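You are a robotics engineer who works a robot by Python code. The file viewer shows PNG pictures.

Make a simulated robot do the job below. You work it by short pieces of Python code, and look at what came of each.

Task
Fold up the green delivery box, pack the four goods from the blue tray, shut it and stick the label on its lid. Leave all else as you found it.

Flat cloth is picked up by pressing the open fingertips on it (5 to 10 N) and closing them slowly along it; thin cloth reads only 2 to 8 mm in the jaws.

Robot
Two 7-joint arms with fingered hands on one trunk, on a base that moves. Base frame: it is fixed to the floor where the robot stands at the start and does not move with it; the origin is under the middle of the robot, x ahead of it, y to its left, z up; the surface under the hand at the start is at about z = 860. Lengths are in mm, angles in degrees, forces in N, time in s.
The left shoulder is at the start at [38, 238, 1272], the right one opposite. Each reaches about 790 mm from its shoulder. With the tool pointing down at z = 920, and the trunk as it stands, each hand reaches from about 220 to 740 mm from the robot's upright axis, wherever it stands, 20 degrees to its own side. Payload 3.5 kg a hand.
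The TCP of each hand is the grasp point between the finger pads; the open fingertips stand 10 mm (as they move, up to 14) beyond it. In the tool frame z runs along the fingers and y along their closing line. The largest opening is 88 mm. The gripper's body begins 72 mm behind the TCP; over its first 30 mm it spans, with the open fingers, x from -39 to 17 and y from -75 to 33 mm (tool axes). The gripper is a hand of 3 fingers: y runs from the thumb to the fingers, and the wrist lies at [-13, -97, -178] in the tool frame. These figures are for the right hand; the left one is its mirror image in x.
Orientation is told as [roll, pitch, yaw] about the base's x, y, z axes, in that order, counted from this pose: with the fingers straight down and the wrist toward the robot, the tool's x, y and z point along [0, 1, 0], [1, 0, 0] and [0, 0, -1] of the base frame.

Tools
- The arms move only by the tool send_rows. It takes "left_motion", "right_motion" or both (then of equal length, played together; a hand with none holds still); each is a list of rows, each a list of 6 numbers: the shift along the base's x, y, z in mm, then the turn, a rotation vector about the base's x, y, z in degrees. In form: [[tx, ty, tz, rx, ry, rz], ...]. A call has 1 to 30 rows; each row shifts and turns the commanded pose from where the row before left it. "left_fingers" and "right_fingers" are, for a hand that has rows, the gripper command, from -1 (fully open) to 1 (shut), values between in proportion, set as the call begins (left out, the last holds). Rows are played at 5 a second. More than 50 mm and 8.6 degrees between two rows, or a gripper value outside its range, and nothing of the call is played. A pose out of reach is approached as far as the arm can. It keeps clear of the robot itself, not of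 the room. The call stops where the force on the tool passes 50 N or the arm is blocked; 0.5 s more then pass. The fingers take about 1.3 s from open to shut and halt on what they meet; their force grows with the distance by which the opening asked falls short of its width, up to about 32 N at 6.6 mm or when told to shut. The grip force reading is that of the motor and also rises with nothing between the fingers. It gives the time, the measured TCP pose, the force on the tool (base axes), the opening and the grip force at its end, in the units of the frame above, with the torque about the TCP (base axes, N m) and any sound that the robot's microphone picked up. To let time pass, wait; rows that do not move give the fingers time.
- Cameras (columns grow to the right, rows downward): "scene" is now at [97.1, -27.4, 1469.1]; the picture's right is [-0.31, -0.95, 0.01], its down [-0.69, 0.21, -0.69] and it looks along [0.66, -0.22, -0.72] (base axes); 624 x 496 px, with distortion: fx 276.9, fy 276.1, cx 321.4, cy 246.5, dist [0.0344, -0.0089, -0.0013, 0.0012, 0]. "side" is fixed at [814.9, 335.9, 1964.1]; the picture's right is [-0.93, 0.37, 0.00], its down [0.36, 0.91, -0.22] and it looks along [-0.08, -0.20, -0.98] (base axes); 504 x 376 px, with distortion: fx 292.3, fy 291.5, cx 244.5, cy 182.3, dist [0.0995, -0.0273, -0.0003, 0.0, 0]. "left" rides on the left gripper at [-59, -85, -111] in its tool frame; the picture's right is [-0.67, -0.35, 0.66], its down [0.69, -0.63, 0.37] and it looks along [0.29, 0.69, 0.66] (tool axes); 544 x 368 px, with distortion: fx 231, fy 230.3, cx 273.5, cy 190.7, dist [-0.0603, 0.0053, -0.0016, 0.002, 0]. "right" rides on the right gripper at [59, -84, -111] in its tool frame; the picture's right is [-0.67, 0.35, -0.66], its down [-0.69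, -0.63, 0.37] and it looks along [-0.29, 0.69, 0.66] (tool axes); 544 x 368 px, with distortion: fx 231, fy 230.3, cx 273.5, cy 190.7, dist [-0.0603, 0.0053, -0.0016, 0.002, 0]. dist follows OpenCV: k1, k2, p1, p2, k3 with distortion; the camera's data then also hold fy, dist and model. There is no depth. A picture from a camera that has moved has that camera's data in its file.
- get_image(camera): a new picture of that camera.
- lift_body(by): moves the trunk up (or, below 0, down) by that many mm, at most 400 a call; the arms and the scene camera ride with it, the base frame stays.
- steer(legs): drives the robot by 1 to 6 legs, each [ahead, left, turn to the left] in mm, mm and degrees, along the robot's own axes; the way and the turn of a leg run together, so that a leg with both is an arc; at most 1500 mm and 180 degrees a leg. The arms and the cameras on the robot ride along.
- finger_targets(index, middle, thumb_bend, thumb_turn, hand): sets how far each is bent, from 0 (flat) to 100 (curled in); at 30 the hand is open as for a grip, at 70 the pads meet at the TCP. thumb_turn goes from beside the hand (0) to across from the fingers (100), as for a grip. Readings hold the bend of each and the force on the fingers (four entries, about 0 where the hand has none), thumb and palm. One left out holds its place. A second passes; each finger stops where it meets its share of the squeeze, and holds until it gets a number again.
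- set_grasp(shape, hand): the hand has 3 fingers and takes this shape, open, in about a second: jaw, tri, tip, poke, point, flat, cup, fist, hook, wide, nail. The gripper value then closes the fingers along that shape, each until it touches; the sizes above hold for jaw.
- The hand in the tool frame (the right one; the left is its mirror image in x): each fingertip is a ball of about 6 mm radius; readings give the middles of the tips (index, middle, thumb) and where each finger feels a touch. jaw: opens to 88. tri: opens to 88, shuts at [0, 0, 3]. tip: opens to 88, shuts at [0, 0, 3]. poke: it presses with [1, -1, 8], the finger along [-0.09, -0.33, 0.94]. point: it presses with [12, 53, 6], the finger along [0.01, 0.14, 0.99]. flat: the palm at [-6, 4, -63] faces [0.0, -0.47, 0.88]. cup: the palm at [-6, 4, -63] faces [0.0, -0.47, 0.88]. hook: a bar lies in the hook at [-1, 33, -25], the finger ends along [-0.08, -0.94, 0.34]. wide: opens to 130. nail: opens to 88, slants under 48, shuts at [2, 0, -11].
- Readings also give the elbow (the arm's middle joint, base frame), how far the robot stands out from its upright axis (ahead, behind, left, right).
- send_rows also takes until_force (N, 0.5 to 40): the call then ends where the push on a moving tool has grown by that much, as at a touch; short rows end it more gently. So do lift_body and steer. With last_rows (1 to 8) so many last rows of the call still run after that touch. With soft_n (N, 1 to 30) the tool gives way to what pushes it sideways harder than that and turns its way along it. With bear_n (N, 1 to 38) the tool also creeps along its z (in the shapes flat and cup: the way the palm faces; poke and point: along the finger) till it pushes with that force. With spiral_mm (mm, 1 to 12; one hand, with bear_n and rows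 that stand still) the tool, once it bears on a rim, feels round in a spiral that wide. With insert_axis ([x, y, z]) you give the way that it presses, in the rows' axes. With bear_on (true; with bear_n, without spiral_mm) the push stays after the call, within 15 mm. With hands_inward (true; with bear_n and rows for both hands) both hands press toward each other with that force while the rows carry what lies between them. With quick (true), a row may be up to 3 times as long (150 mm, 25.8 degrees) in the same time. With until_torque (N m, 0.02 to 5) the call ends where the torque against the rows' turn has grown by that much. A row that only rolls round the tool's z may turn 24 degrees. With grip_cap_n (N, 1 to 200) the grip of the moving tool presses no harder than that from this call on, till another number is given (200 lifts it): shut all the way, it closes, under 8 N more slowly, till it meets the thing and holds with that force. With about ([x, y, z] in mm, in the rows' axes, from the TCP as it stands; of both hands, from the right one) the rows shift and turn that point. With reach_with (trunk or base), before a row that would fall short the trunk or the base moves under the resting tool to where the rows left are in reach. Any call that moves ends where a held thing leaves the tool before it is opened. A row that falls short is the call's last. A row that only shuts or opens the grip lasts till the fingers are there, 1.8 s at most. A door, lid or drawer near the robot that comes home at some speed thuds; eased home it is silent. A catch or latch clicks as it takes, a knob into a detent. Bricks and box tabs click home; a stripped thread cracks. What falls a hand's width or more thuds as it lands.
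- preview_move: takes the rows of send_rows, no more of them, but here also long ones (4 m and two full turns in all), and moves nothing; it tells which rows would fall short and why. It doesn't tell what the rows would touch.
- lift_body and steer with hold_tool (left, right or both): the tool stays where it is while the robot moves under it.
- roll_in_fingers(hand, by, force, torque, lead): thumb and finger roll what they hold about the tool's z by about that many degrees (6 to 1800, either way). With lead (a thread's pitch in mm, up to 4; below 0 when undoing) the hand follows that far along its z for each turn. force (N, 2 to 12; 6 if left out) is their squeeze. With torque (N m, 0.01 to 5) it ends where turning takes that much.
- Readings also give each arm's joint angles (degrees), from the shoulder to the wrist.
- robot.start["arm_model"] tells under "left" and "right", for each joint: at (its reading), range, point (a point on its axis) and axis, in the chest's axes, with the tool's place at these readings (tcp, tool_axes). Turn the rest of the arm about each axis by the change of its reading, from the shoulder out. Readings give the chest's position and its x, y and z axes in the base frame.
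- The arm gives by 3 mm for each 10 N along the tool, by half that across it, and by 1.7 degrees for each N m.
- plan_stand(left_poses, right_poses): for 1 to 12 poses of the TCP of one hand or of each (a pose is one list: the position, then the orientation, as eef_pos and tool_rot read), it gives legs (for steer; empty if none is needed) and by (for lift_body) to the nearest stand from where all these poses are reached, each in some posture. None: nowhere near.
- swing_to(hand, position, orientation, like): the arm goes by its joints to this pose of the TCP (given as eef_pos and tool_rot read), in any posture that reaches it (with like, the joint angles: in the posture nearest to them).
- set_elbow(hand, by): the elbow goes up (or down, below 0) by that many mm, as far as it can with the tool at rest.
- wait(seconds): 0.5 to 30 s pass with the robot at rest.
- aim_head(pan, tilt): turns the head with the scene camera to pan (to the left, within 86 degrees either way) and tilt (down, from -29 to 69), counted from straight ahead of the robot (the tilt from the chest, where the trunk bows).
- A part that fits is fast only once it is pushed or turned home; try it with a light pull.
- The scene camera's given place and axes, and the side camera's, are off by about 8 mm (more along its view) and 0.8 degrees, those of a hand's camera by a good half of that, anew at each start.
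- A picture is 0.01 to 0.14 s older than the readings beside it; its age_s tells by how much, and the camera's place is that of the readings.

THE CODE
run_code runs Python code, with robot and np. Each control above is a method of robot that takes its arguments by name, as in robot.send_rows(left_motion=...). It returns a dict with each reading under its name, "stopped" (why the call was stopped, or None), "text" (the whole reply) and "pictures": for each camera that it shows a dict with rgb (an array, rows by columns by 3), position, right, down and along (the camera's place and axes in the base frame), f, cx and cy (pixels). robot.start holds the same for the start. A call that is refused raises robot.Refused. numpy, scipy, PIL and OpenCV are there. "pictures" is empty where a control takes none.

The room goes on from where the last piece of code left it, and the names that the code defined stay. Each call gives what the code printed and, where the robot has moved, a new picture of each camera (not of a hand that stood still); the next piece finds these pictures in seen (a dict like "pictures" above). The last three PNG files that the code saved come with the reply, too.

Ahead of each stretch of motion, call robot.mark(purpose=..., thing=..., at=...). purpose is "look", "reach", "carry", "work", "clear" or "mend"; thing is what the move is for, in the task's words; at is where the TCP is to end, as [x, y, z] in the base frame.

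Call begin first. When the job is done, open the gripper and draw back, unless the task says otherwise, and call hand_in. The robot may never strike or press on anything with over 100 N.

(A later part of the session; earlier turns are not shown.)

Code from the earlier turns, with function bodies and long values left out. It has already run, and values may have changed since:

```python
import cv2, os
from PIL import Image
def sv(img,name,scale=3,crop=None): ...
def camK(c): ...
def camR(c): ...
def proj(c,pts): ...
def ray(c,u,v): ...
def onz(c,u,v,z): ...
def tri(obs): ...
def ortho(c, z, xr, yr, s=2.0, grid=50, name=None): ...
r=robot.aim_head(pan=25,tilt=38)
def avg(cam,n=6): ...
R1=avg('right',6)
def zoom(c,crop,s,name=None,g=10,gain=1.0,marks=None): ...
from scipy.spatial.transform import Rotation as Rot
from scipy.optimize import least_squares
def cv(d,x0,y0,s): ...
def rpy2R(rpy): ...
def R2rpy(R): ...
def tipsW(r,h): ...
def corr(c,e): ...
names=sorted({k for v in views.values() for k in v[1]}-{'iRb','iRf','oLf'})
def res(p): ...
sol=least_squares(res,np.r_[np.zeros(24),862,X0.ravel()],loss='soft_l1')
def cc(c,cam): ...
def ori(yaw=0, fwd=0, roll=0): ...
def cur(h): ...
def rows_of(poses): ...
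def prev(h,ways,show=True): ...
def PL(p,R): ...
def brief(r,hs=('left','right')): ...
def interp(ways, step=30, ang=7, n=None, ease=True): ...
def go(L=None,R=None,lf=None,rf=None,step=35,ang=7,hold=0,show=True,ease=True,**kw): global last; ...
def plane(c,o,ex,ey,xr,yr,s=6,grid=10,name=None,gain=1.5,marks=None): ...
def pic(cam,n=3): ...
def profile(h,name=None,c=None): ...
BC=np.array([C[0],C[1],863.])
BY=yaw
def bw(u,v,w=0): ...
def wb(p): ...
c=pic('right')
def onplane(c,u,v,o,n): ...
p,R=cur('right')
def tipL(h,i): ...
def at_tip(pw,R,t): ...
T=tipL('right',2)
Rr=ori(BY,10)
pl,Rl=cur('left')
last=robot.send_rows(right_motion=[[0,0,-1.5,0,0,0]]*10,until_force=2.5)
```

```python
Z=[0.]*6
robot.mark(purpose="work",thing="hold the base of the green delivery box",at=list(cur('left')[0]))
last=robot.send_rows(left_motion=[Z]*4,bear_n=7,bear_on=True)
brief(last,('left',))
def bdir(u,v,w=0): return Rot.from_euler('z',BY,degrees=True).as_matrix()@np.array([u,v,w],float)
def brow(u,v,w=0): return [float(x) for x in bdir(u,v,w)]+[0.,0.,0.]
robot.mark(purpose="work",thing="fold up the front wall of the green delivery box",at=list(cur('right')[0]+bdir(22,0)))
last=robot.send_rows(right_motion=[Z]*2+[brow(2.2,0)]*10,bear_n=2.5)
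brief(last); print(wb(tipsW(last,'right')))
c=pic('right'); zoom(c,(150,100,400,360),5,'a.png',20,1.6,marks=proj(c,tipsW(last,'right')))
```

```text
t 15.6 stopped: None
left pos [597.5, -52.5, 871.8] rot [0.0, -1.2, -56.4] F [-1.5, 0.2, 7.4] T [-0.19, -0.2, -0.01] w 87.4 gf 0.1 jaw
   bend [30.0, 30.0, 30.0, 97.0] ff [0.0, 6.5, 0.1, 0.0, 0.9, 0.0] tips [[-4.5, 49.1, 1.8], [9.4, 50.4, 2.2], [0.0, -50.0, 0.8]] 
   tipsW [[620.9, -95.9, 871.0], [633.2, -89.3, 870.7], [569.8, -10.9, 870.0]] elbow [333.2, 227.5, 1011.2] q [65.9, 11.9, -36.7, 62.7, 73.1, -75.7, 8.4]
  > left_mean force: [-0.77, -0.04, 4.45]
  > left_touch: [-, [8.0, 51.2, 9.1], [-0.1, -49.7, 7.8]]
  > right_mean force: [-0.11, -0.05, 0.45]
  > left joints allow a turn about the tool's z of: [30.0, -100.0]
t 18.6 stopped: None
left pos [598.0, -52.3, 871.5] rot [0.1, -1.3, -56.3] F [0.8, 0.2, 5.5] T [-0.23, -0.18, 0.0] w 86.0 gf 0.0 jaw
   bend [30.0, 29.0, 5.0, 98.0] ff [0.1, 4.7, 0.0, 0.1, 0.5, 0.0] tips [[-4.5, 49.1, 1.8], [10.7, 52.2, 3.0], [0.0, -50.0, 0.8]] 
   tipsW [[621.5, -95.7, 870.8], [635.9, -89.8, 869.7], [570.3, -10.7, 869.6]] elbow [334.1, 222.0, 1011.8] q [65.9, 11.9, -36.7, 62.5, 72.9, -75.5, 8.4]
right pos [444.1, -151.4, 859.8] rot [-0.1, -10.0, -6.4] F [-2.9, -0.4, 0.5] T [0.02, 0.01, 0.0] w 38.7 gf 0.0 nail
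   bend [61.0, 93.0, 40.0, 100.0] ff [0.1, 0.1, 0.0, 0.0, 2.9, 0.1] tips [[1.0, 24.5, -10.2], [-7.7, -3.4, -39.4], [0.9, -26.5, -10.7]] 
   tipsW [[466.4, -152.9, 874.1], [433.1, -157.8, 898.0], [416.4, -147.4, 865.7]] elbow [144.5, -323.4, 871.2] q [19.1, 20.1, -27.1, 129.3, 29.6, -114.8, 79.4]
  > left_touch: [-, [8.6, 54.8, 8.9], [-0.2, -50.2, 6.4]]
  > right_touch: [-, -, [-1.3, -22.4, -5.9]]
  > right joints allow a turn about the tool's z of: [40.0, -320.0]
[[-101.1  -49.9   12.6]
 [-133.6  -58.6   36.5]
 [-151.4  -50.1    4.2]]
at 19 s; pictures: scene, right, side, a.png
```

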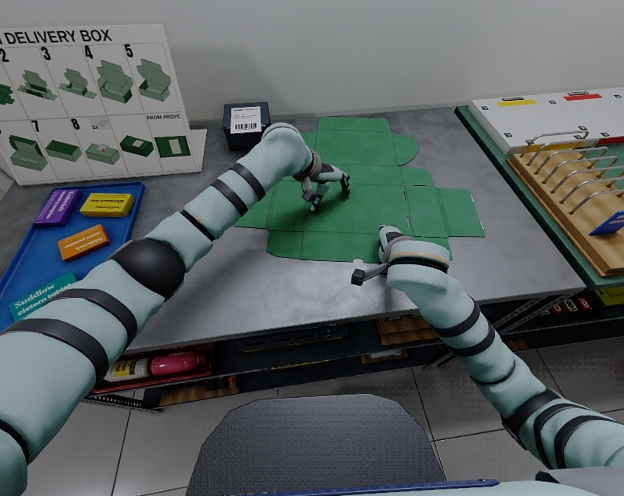

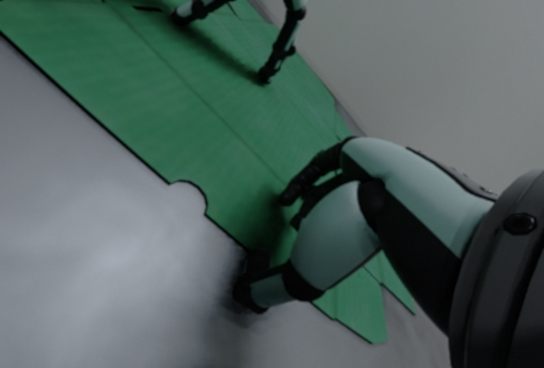

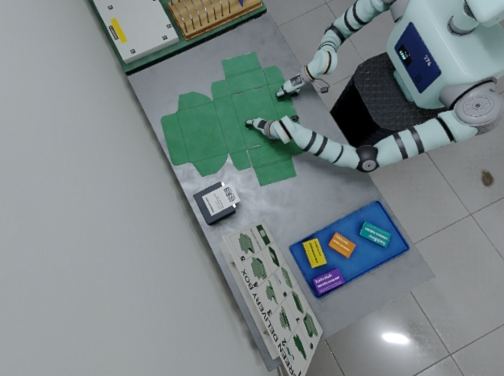

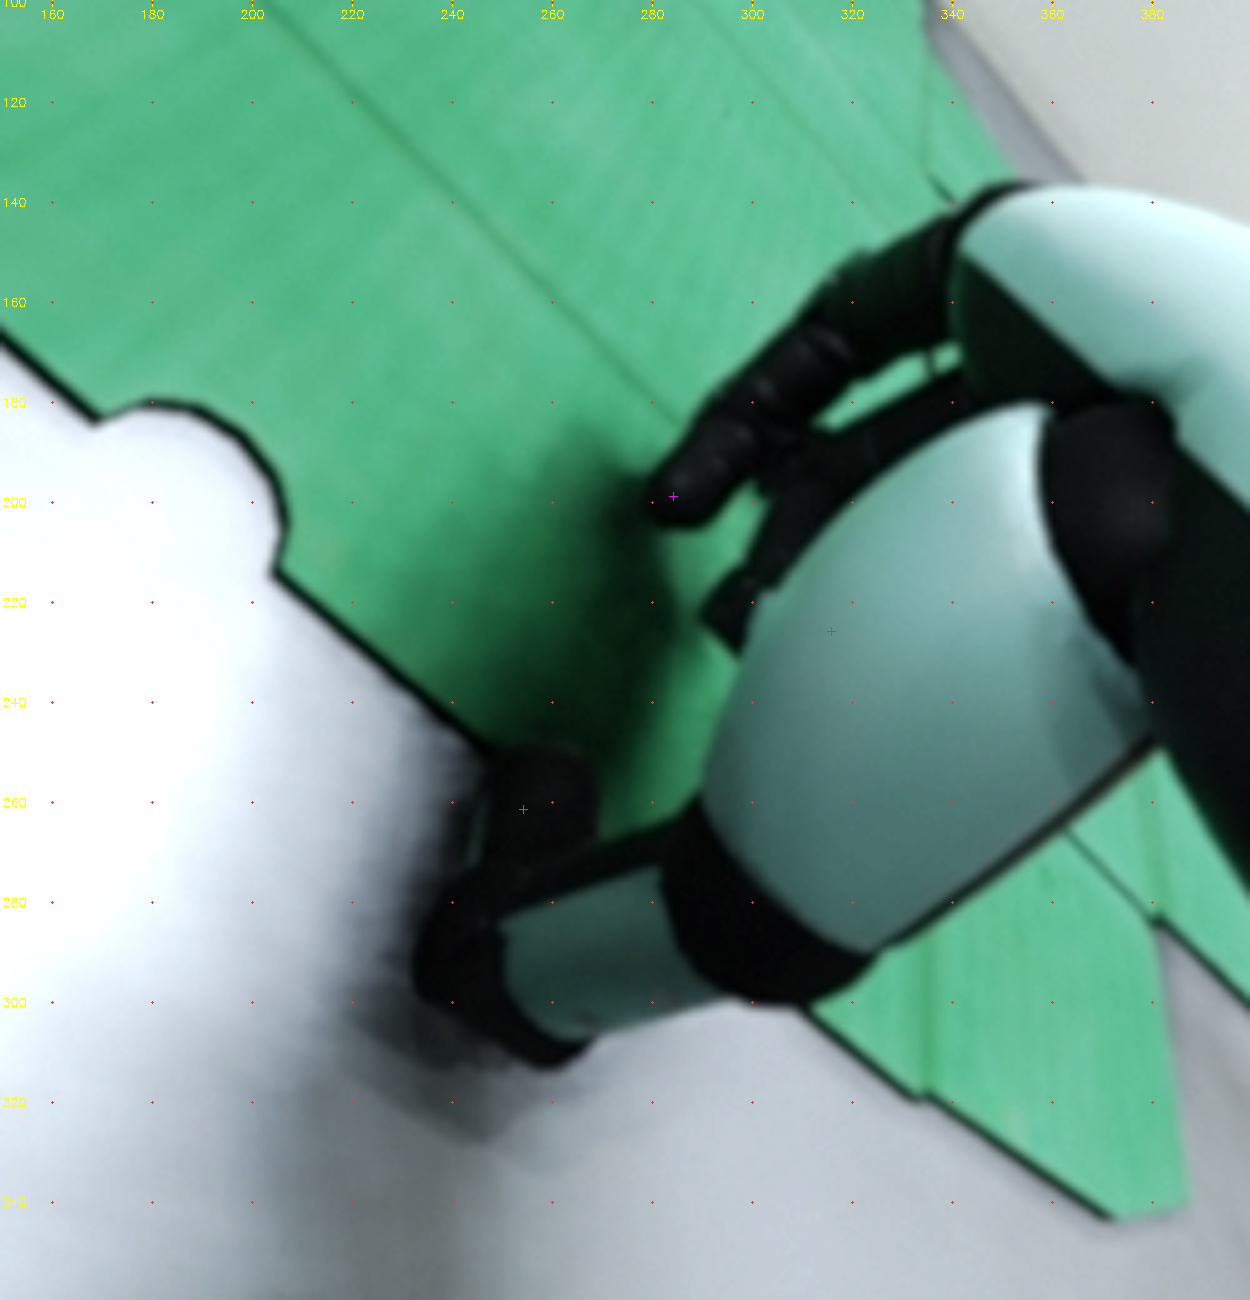

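```python
c0=cc(R1,'right'); p0=np.array(r['right_eef_pos']); Rq=rpy2R(r['right_tool_rot'])
def tl_(c,uv,p,R,x=0): return (onplane(c,*uv,p+R[:,0]*x,R[:,0])-p)@R
for uv in [(222.5,305.5),(217.5,320),(218,321.5),(241,296),(273,277)]: print(uv,tl_(c0,uv,p0,Rq))
print('corners',tl_(c0,(211.8,317.5),p0,Rq,4),tl_(c0,(224,322.3),p0,Rq,-4))
RV2=avg('right',4); LV2=avg('left',4); SV2=avg('scene',4)
a=ortho(cc(RV2,'right'),862,(350,750),(-330,200),2.6,name='a.png')
a=ortho(cc(SV2,'scene'),862,(350,750),(-330,200),2.6,name='b.png')
zoom(LV2,(0,0,544,368),2.5,'c.png',0,1.8)
```

```text
(222.5, 305.5) [ -0.  -50.7   0.7]
(217.5, 320) [ -0.  -58.1  -1.7]
(218, 321.5) [ -0.  -58.8  -2.9]
(241, 296) [  0.  -46.1 -12.6]
(273, 277) [ -0.  -38.1 -31.8]
corners [  4.  -58.9  -3.3] [ -4.  -57.2  -1.1]
at 19 s; pictures: a.png, b.png, c.png
```

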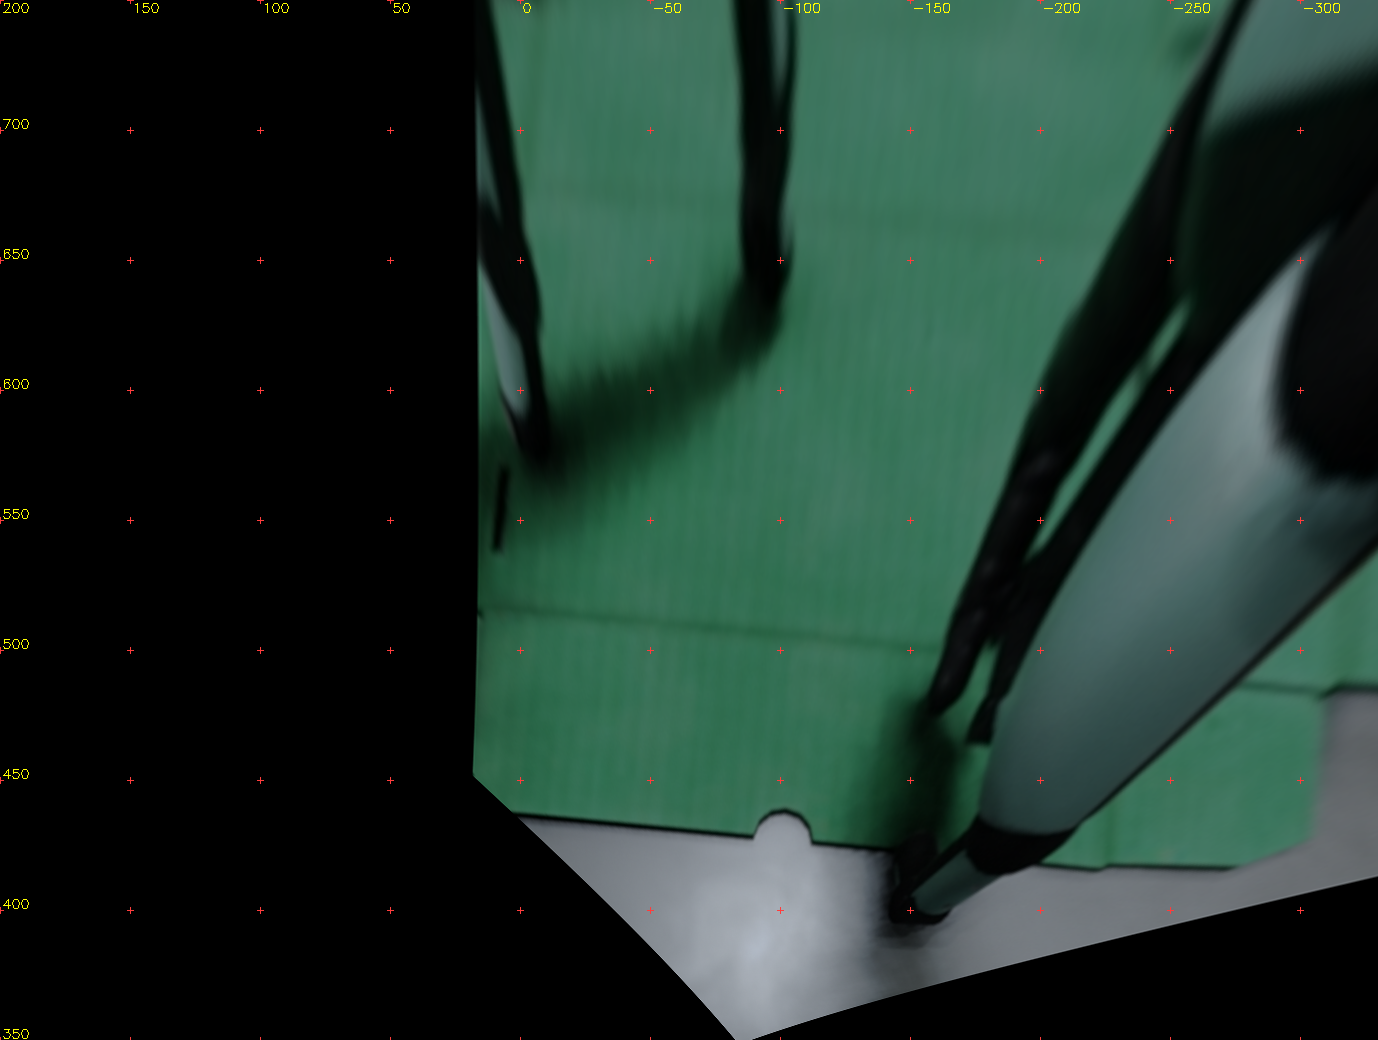

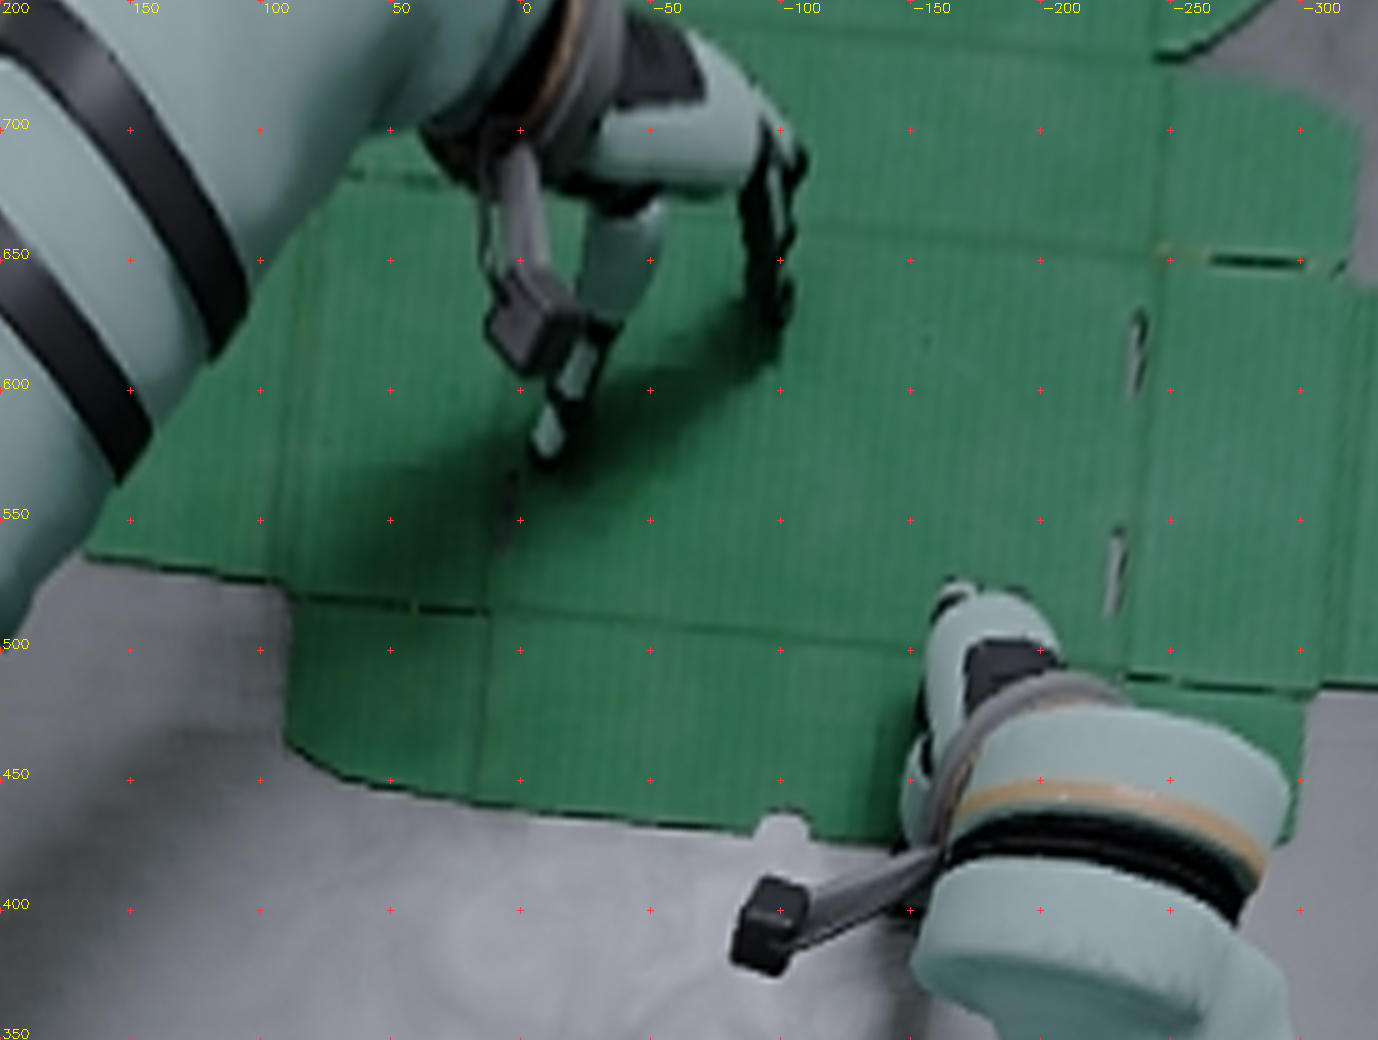

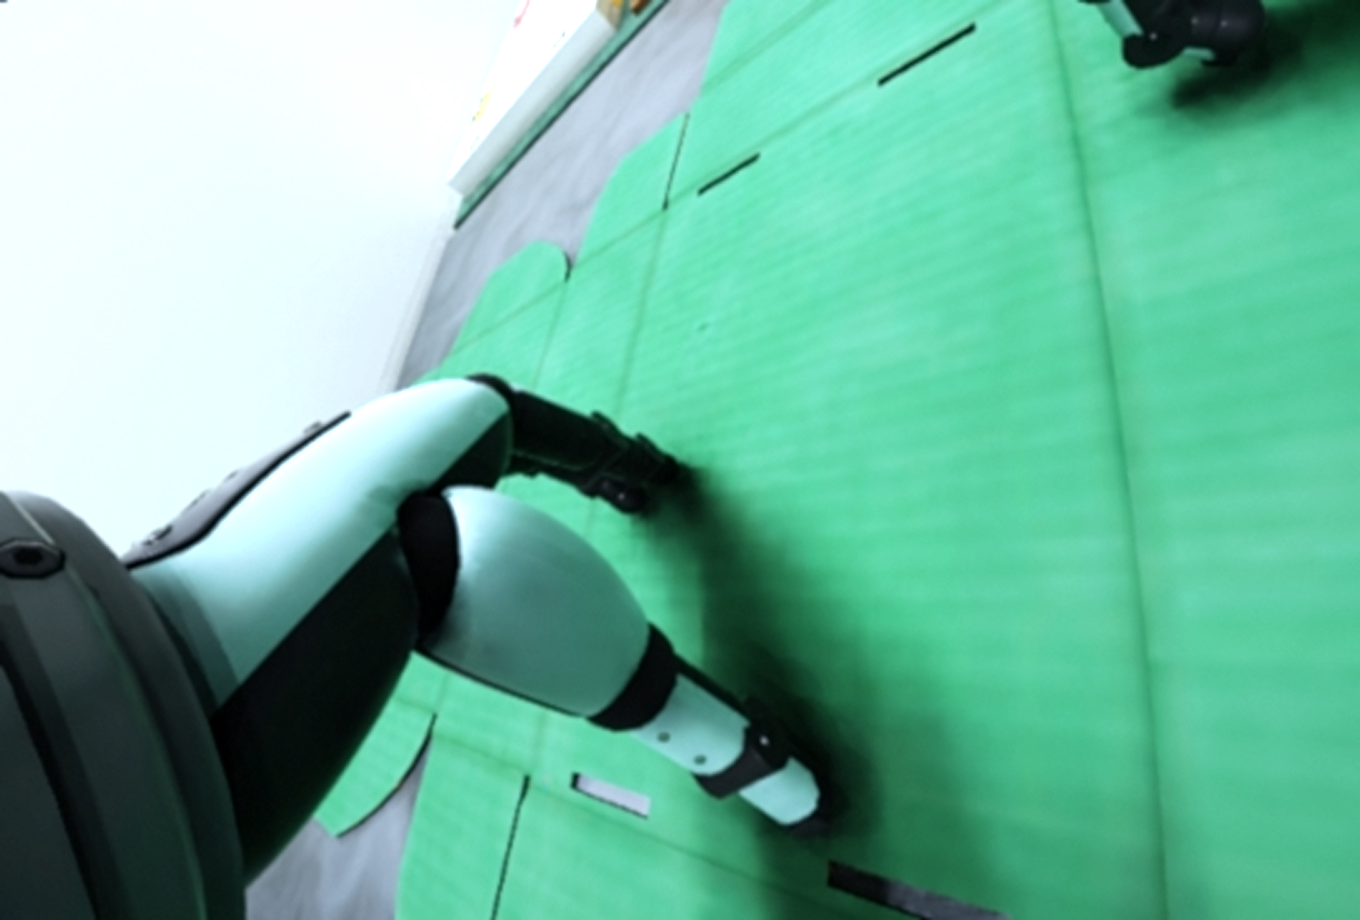

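```python
zoom(LV2,(420,0,530,50),12,'b.png',10,2.5)
robot.mark(purpose="work",thing="fold up the front wall of the green delivery box",at=list(cur('right')[0]+bdir(5,0,16)))
last=robot.send_rows(left_motion=[Z]*4,bear_n=12,bear_on=True)
brief(last)
last=robot.send_rows(right_motion=[brow(0.8,0,0.5),brow(0.6,0,1.0),brow(0.4,0,1.5)]+[brow(0.35,0,2)]*3+[brow(0.6,0,2.3)]*3+[Z]*2)
brief(last); print(wb(tipsW(last,'right')))
c=pic('right'); zoom(c,(150,100,400,360),5,'a.png',20,1.6,marks=proj(c,tipsW(last,'right')))
```

```text
t 19.8 stopped: None
left pos [597.5, -53.2, 869.7] rot [0.2, -1.8, -56.1] F [0.8, 1.7, 11.8] T [-0.35, -0.39, 0.06] w 86.0 gf 0.0 jaw
   bend [30.0, 29.0, 9.0, 98.0] ff [0.0, 11.0, 0.1, 0.0, 1.7, 0.0] tips [[-4.5, 49.1, 1.8], [9.0, 51.2, 3.1], [-0.9, -51.7, 1.8]] 
   tipsW [[621.2, -96.5, 869.4], [633.6, -90.7, 868.2], [568.0, -10.9, 866.3]] elbow [334.4, 223.8, 1009.1] q [65.6, 11.9, -36.6, 62.6, 72.6, -74.7, 7.9]
right pos [444.2, -151.4, 859.7] rot [-0.1, -10.0, -6.4] F [-2.6, -0.7, 0.0] T [0.0, 0.02, 0.03] w 37.8 gf 0.1 nail
   bend [61.0, 93.0, 41.0, 100.0] ff [0.0, 0.1, 0.0, 0.0, 2.4, 0.0] tips [[1.0, 24.5, -10.2], [-7.7, -3.4, -39.4], [0.7, -24.7, -12.7]] 
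   tipsW [[466.5, -152.9, 874.0], [433.2, -157.8, 897.9], [417.9, -147.7, 867.9]] elbow [143.6, -325.0, 872.7] q [19.2, 20.2, -27.0, 129.1, 29.7, -114.5, 79.3]
  > left_mean force: [1.27, 0.82, 10.19]
  > left_touch: [-, [8.2, 54.3, 8.8], [0.6, -52.3, 5.9]]
  > right_mean force: [-3.36, -0.77, -0.34]
  > right_touch: [-, -, [-2.2, -20.9, -4.4]]
  > left joints allow a turn about the tool's z of: [30.0, -100.0]
t 22.5 stopped: None
left pos [598.8, -52.9, 870.4] rot [0.2, -2.0, -56.3] F [2.0, 0.5, 14.0] T [-0.41, -0.42, 0.05] w 86.0 gf 0.0 jaw
   bend [30.0, 30.0, 0.0, 98.0] ff [0.1, 12.1, 0.1, 0.0, 1.0, 0.0] tips [[-4.5, 49.1, 1.8], [9.2, 50.9, 2.7], [-0.9, -49.1, -0.7]] 
   tipsW [[622.3, -96.3, 870.3], [634.7, -90.2, 869.5], [570.8, -12.6, 869.4]] elbow [334.4, 223.8, 1009.1] q [65.6, 11.9, -36.6, 62.8, 72.6, -74.7, 8.0]
right pos [450.6, -152.3, 877.0] rot [-0.2, -10.0, -6.4] F [-0.6, 0.0, 0.2] T [0.01, 0.0, 0.03] w 37.6 gf 0.1 nail
   bend [61.0, 93.0, 41.0, 100.0] ff [0.1, 0.0, 0.1, 0.1, 0.1, 0.0] tips [[1.0, 24.5, -10.2], [-7.7, -3.4, -39.4], [0.0, -25.7, -10.4]] 
   tipsW [[472.9, -153.8, 891.3], [439.6, -158.7, 915.2], [423.7, -149.2, 882.8]] elbow [153.5, -315.3, 870.1] q [20.8, 18.2, -24.8, 129.9, 32.2, -118.6, 78.6]
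  > left_mean force: [0.74, 0.69, 13.4]
  > left_touch: [-, [8.1, 53.0, 9.5], [-1.0, -48.6, 6.3]]
  > right_mean force: [-0.15, -0.37, 0.21]
  > right joints allow a turn about the tool's z of: [40.0, -320.0]
[[ -94.5  -50.1   29.8]
 [-127.1  -58.7   53.7]
 [-144.   -51.1   21.3]]
at 22 s; pictures: scene, right, side, b.png, a.png
```

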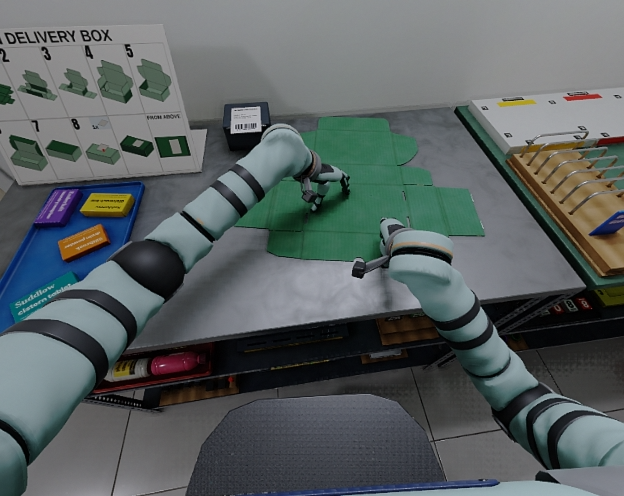

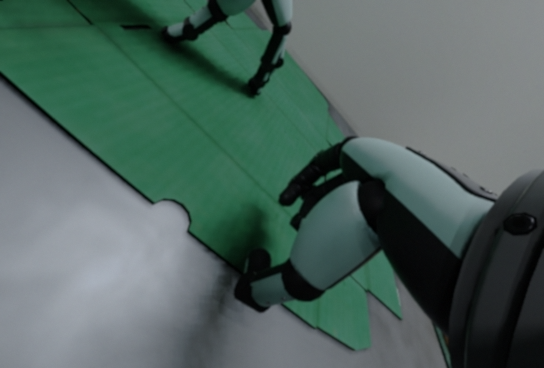

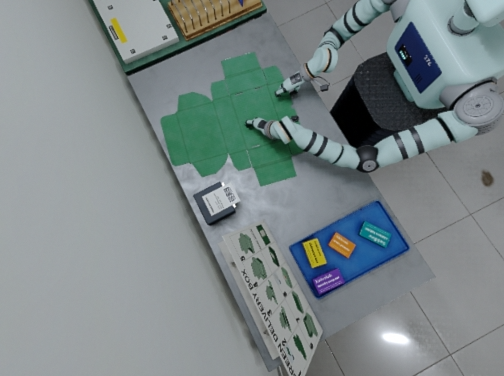

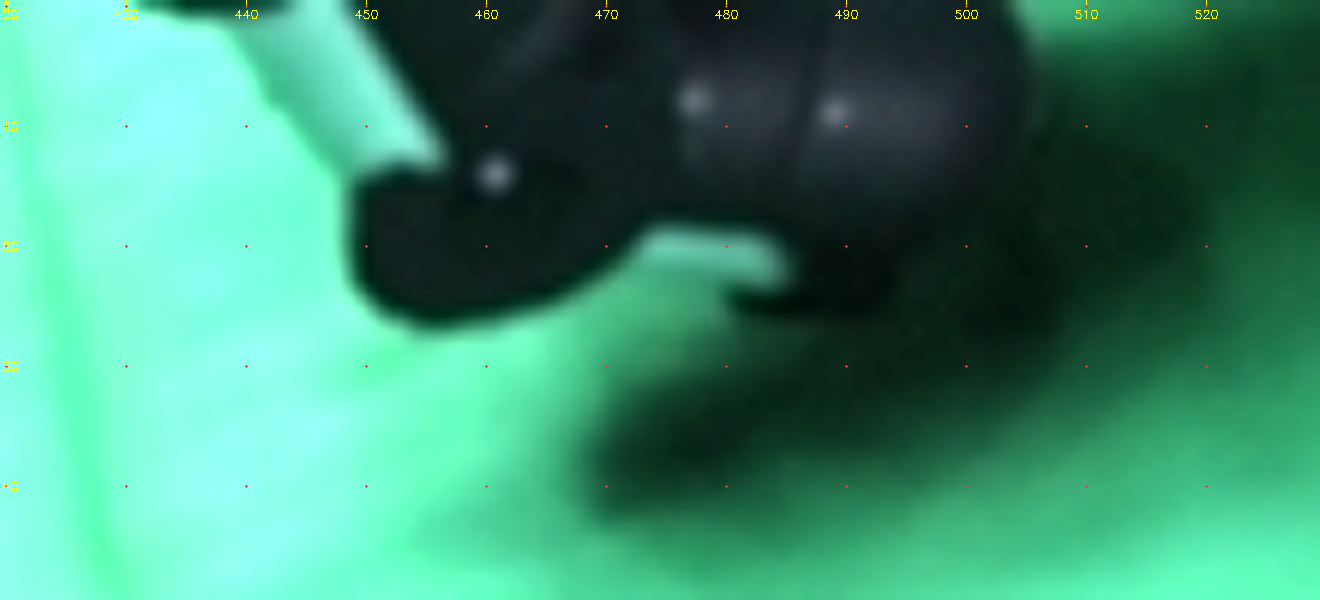

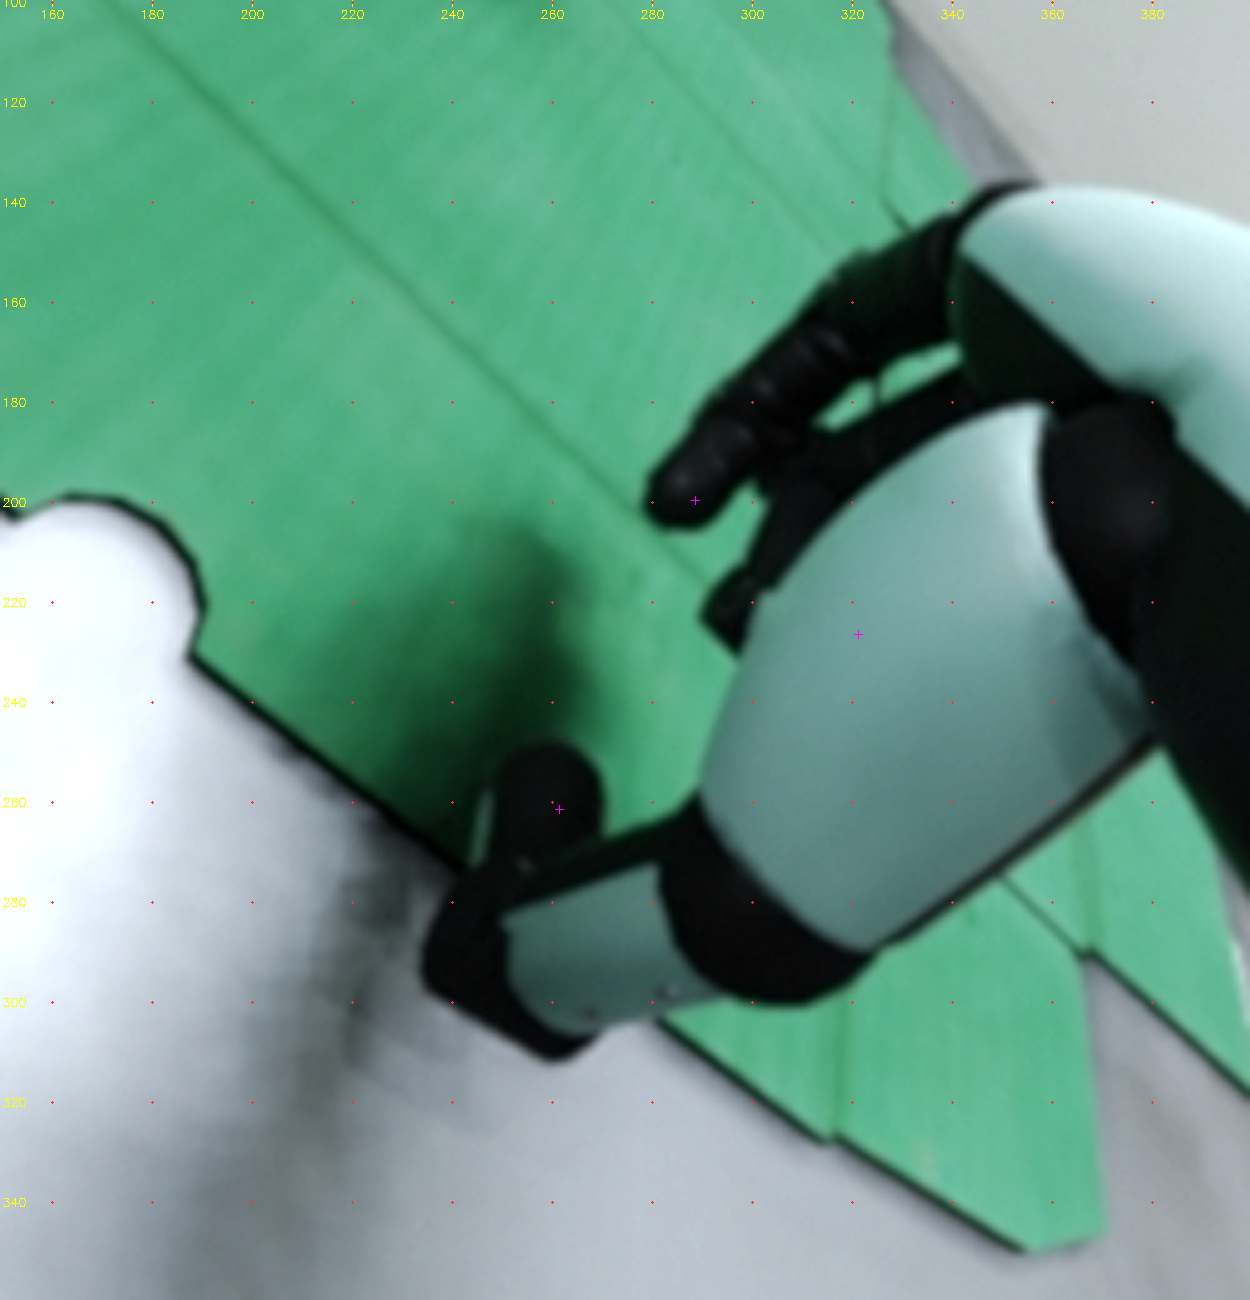

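```python
hu,hv=79.7,120.8
def Tr(u=0,v=0,w=0):
    M=np.eye(4); M[:3,3]=u,v,w; return M
def Rx_(ax,a):
    M=np.eye(4); M[:3,:3]=Rot.from_euler(ax,a,degrees=True).as_matrix(); return M
ANG0=dict(F=0,B=0,eFL=0,eFR=0,eBL=0,eBR=0,oL=0,oR=0,sL=0,sR=0,iL=0,iR=0,lid=0,tuck=0,wL=0,wR=0)
def frames(m):
    B0=Tr(m['x'],m['y'],m.get('z',863))@Rx_('z',m['yaw'])@Rx_('y',m.get('pit',0))@Rx_('x',m.get('rol',0)); f={'base':B0}
    f['F']=B0@Tr(-hu)@Rx_('y',m['F']); f['B']=B0@Tr(hu)@Rx_('y',-m['B'])
    f['lid']=f['B']@Tr(75.3)@Rx_('y',-m['lid']); f['tuck']=f['lid']@Tr(152.5)@Rx_('y',-m['tuck'])
    for s,S in((1,'L'),(-1,'R')):
        f['eF'+S]=f['F']@Tr(0,s*119.6)@Rx_('x',s*m['eF'+S]); f['eB'+S]=f['B']@Tr(0,s*119.6)@Rx_('x',s*m['eB'+S])
        f['o'+S]=B0@Tr(0,s*hv)@Rx_('x',s*m['o'+S]); f['s'+S]=f['o'+S]@Tr(0,s*76.5)@Rx_('x',s*m['s'+S]); f['i'+S]=f['s'+S]@Tr(0,s*7)@Rx_('x',s*m['i'+S])
        f['w'+S]=f['lid']@Tr(0,s*112)@Rx_('x',s*m['w'+S])
    return f
SH={'base':[(-hu,-hv),(hu,-hv),(hu,hv),(-hu,hv)],
 'F':[(0,-119.6),(-74.5,-119.6),(-74.5,-11.6),(-69,-10),(-64,-3),(-64,3),(-69,10),(-74.5,11.6),(-74.5,119.6),(0,119.6)],
 'B':[(0,-119.6),(75.3,-119.6),(75.3,119.6),(0,119.6)],'lid':[(0,-112),(152.5,-112),(152.5,112),(0,112)],
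 'tuck':[(0,-108),(54,-108),(63,-104),(67,-95),(67,95),(63,104),(54,108),(0,108)]}
for s,S in((1,'L'),(-1,'R')):
    ear=[(3,0),(73,0),(70,49.5),(56.5,74.5),(3,74.5)]
    SH['eF'+S]=[(-a,s*b) for a,b in ear]; SH['eB'+S]=[(a,s*b) for a,b in ear]
    SH['o'+S]=[(-80,0),(80,0),(80,s*76.5),(-80,s*76.5)]; SH['s'+S]=[(-73,0),(73,0),(73,s*7),(-73,s*7)]
    SH['i'+S]=[(-73,0),(73,0),(73,s*72.7),(-73,s*72.7)]
    SH['w'+S]=[(67-66*np.cos(a),s*66*np.sin(a)) for a in np.linspace(0,np.pi/2,7)]+[(122.5,s*66),(146,0)]
def mp(m,pan,a,b,n=0): return (frames(m)[pan]@np.array([a,b,n,1.]))[:3]
def polys(m):
    f=frames(m); out={k:np.array([(f[k]@np.array([a,b,0,1.]))[:3] for a,b in v]) for k,v in SH.items()}
    for i,(su,sv_) in enumerate([(1,1),(1,-1),(-1,1),(-1,-1)]):
        out['slot%d'%i]=np.array([(f['base']@np.array([su*a,sv_*b,0,1.]))[:3] for a,b in[(26,114),(58,114),(58,119.5),(26,119.5)]])
    return out
def overlay(c,m,crop=None,s=2.5,name=None,gain=1.5,g=20,marks=None):
    H,W=c['rgb'].shape[:2]; crop=crop or (0,0,W,H); im=zoom(c,crop,s,None,g,gain,marks)
    for k,P_ in polys(m).items():
        Q=np.vstack([np.linspace(P_[i],P_[(i+1)%len(P_)],8) for i in range(len(P_))]); uv=proj(c,Q)
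        for a,b in zip(uv[:-1],uv[1:]):
            if a[0]>-5000 and b[0]>-5000: cv2.line(im,tuple(((a-crop[:2]+.5)*s).astype(int).tolist()),tuple(((b-crop[:2]+.5)*s).astype(int).tolist()),(255,0,255),1)
    if name: Image.fromarray(im).save(name)
    return im
def fit(m,obs,free,show=True):
    def f(p):
        mm=dict(m); mm.update(zip(free,p)); return np.concatenate([proj(c,mp(mm,*q))[0]-np.array(uv) for c,q,uv in obs])
    s_=least_squares(f,[m.get(k,0) for k in free],loss='soft_l1'); mm=dict(m); mm.update(zip(free,map(float,s_.x)))
    if show: print({k:round(mm[k],1) for k in free},'res',np.round(s_.fun,1))
    return mm
# cameras anew, with the board's top as felt
def res2(p):
    o=res(p); o[-1]=(p[24]-863)/0.5; return o
sol=least_squares(res2,sol.x,loss='soft_l1'); E=sol.x[:24].reshape(4,6); X=dict(zip(names,sol.x[25:].reshape(-1,3))); print(E,sol.x[24])
EC={'left':E[0].copy(),'right':E[1].copy(),'scene':E[2].copy(),'side':E[3].copy()}
print(np.mean([X[n] for n in['FL','FR','BL','BR']],0),X['BL']-X['BR'],X['BL']-X['FL'])
M=dict(ANG0,x=578,y=-115,yaw=-4.8,z=863)
cR,cS,cL,cD=pic('right'),pic('scene'),pic('left'),pic('side')
overlay(cS,M,(220,100,500,280),5.5,'a.png'); overlay(cR,M,None,2.8,'b.png'); overlay(cL,M,None,2.8,'c.png')
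```

```text
[[ -1.8  -2.5   1.8  -0.1   0.2   0.1]
 [  3.3   1.1   1.    0.2   0.3  -0.1]
 [  2.    3.1 -16.9  -0.5  -0.    0.2]
 [ -1.2   1.3  -0.9   0.5   0.1  -0.2]] 863.1090559945276
[ 575.2 -115.8  863.1] [ 27.6 240.2  -0. ] [158.6 -18.6   0.1]
at 22 s; pictures: a.png, b.png, c.png
```

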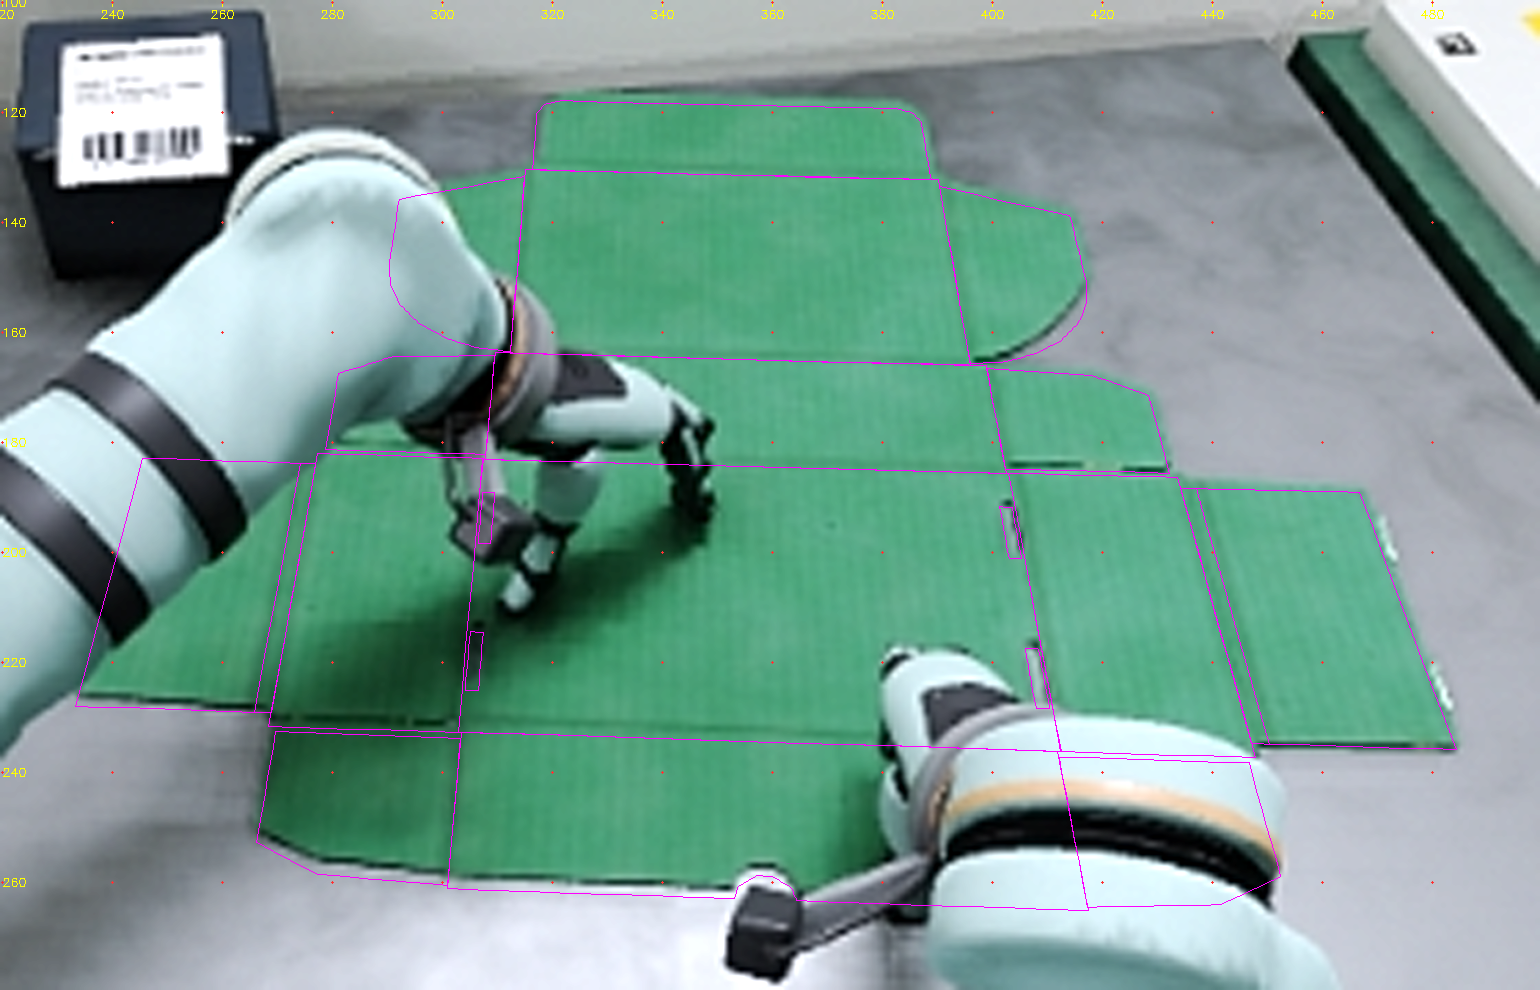

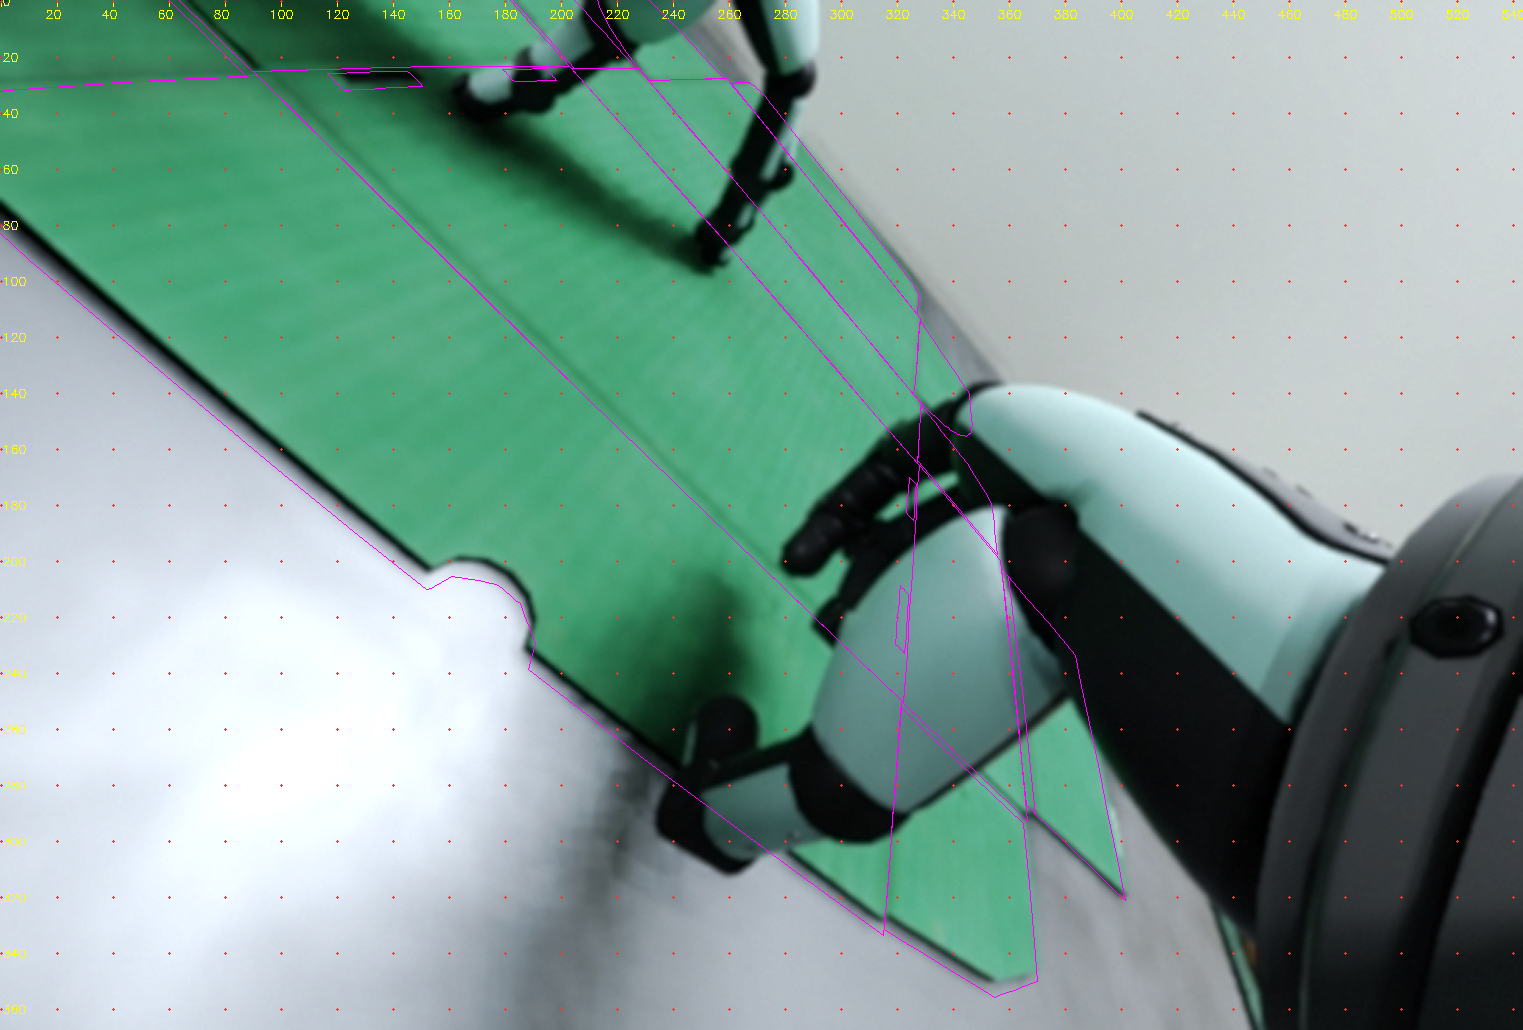

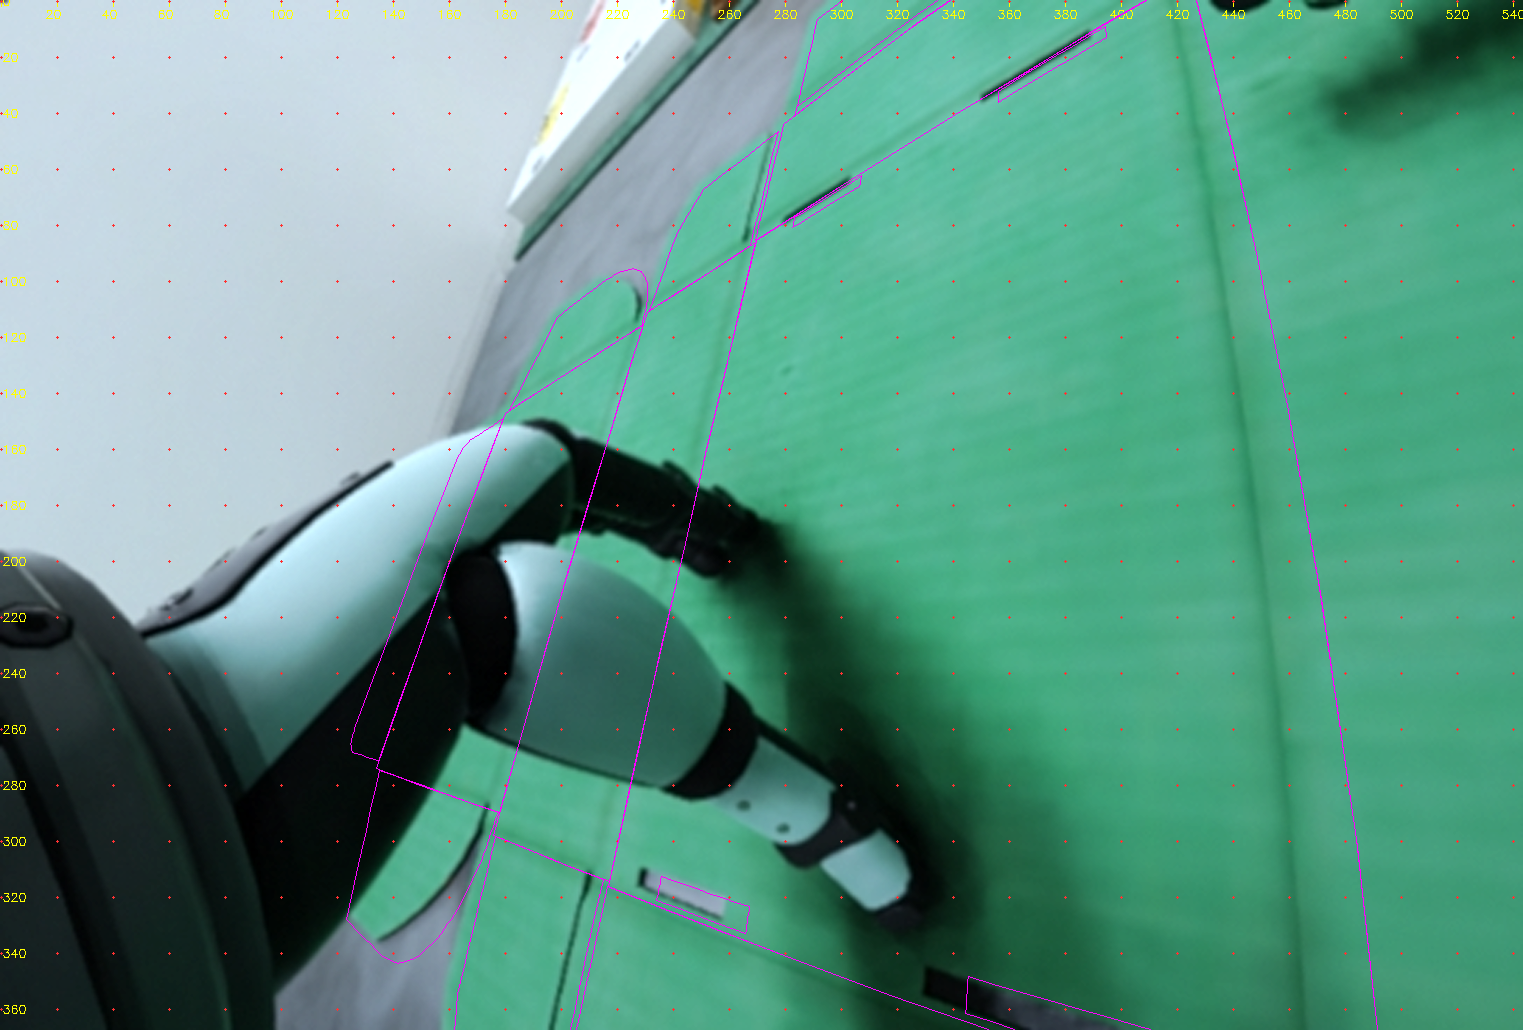

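```python
M.update(x=583,y=-115.5,yaw=-4.6); BC=np.array([583,-115.5,860.]); BY=-4.6
robot.mark(purpose="mend",thing="front wall of the green delivery box",at=list(bw(-118,-48,14)))
T=np.array([0,-50.2,0.7]); Rr=ori(BY,6)
go(R=[at_tip(bw(-167,-48,14),Rr,T)],rf=-1,step=5,hold=1,show=False)
last=robot.send_rows(right_motion=[[0,0,-1.5,0,0,0]]*8,until_force=2.5)
brief(last,('right',)); print(wb(tipsW(last,'right')))
```

```text
t 26.1 stopped: stopped in row 8 (right hand): the force on the tool changed by as much as was asked; the commanded pose now lies on the row's line, as far along as the tool got
right pos [461.2, -153.8, 870.9] rot [0.1, -5.7, -4.7] F [0.7, -0.9, 1.9] T [0.03, 0.06, 0.02] w 84.2 gf 0.0 nail
   bend [32.0, 93.0, 30.0, 97.0] ff [0.0, 0.1, 0.0, 0.0, 1.7, 0.0] tips [[0.0, 45.4, 2.9], [-7.7, -3.4, -39.4], [-0.2, -49.3, 0.6]] 
   tipsW [[506.5, -157.5, 872.5], [453.3, -160.9, 909.8], [412.4, -150.0, 865.4]] elbow [164.5, -309.6, 874.7] q [23.1, 16.9, -20.9, 126.0, 38.6, -120.1, 75.8]
  > left_touch: [-, [8.4, 53.0, 9.2], [-0.4, -49.3, 6.1]]
  > right_touch: [-, -, [0.2, -51.4, 7.3]]
  > right joints allow a turn about the tool's z of: [40.0, -310.0]
  > stopped in row 8 (right hand): the force on the tool changed by as much as was asked; the commanded pose now lies on the row's line, as far along as the tool got
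[[ -72.9  -48.    12.5]
 [-125.6  -55.7   49.8]
 [-167.3  -48.1    5.4]]
at 26 s; pictures: scene, right, side
```

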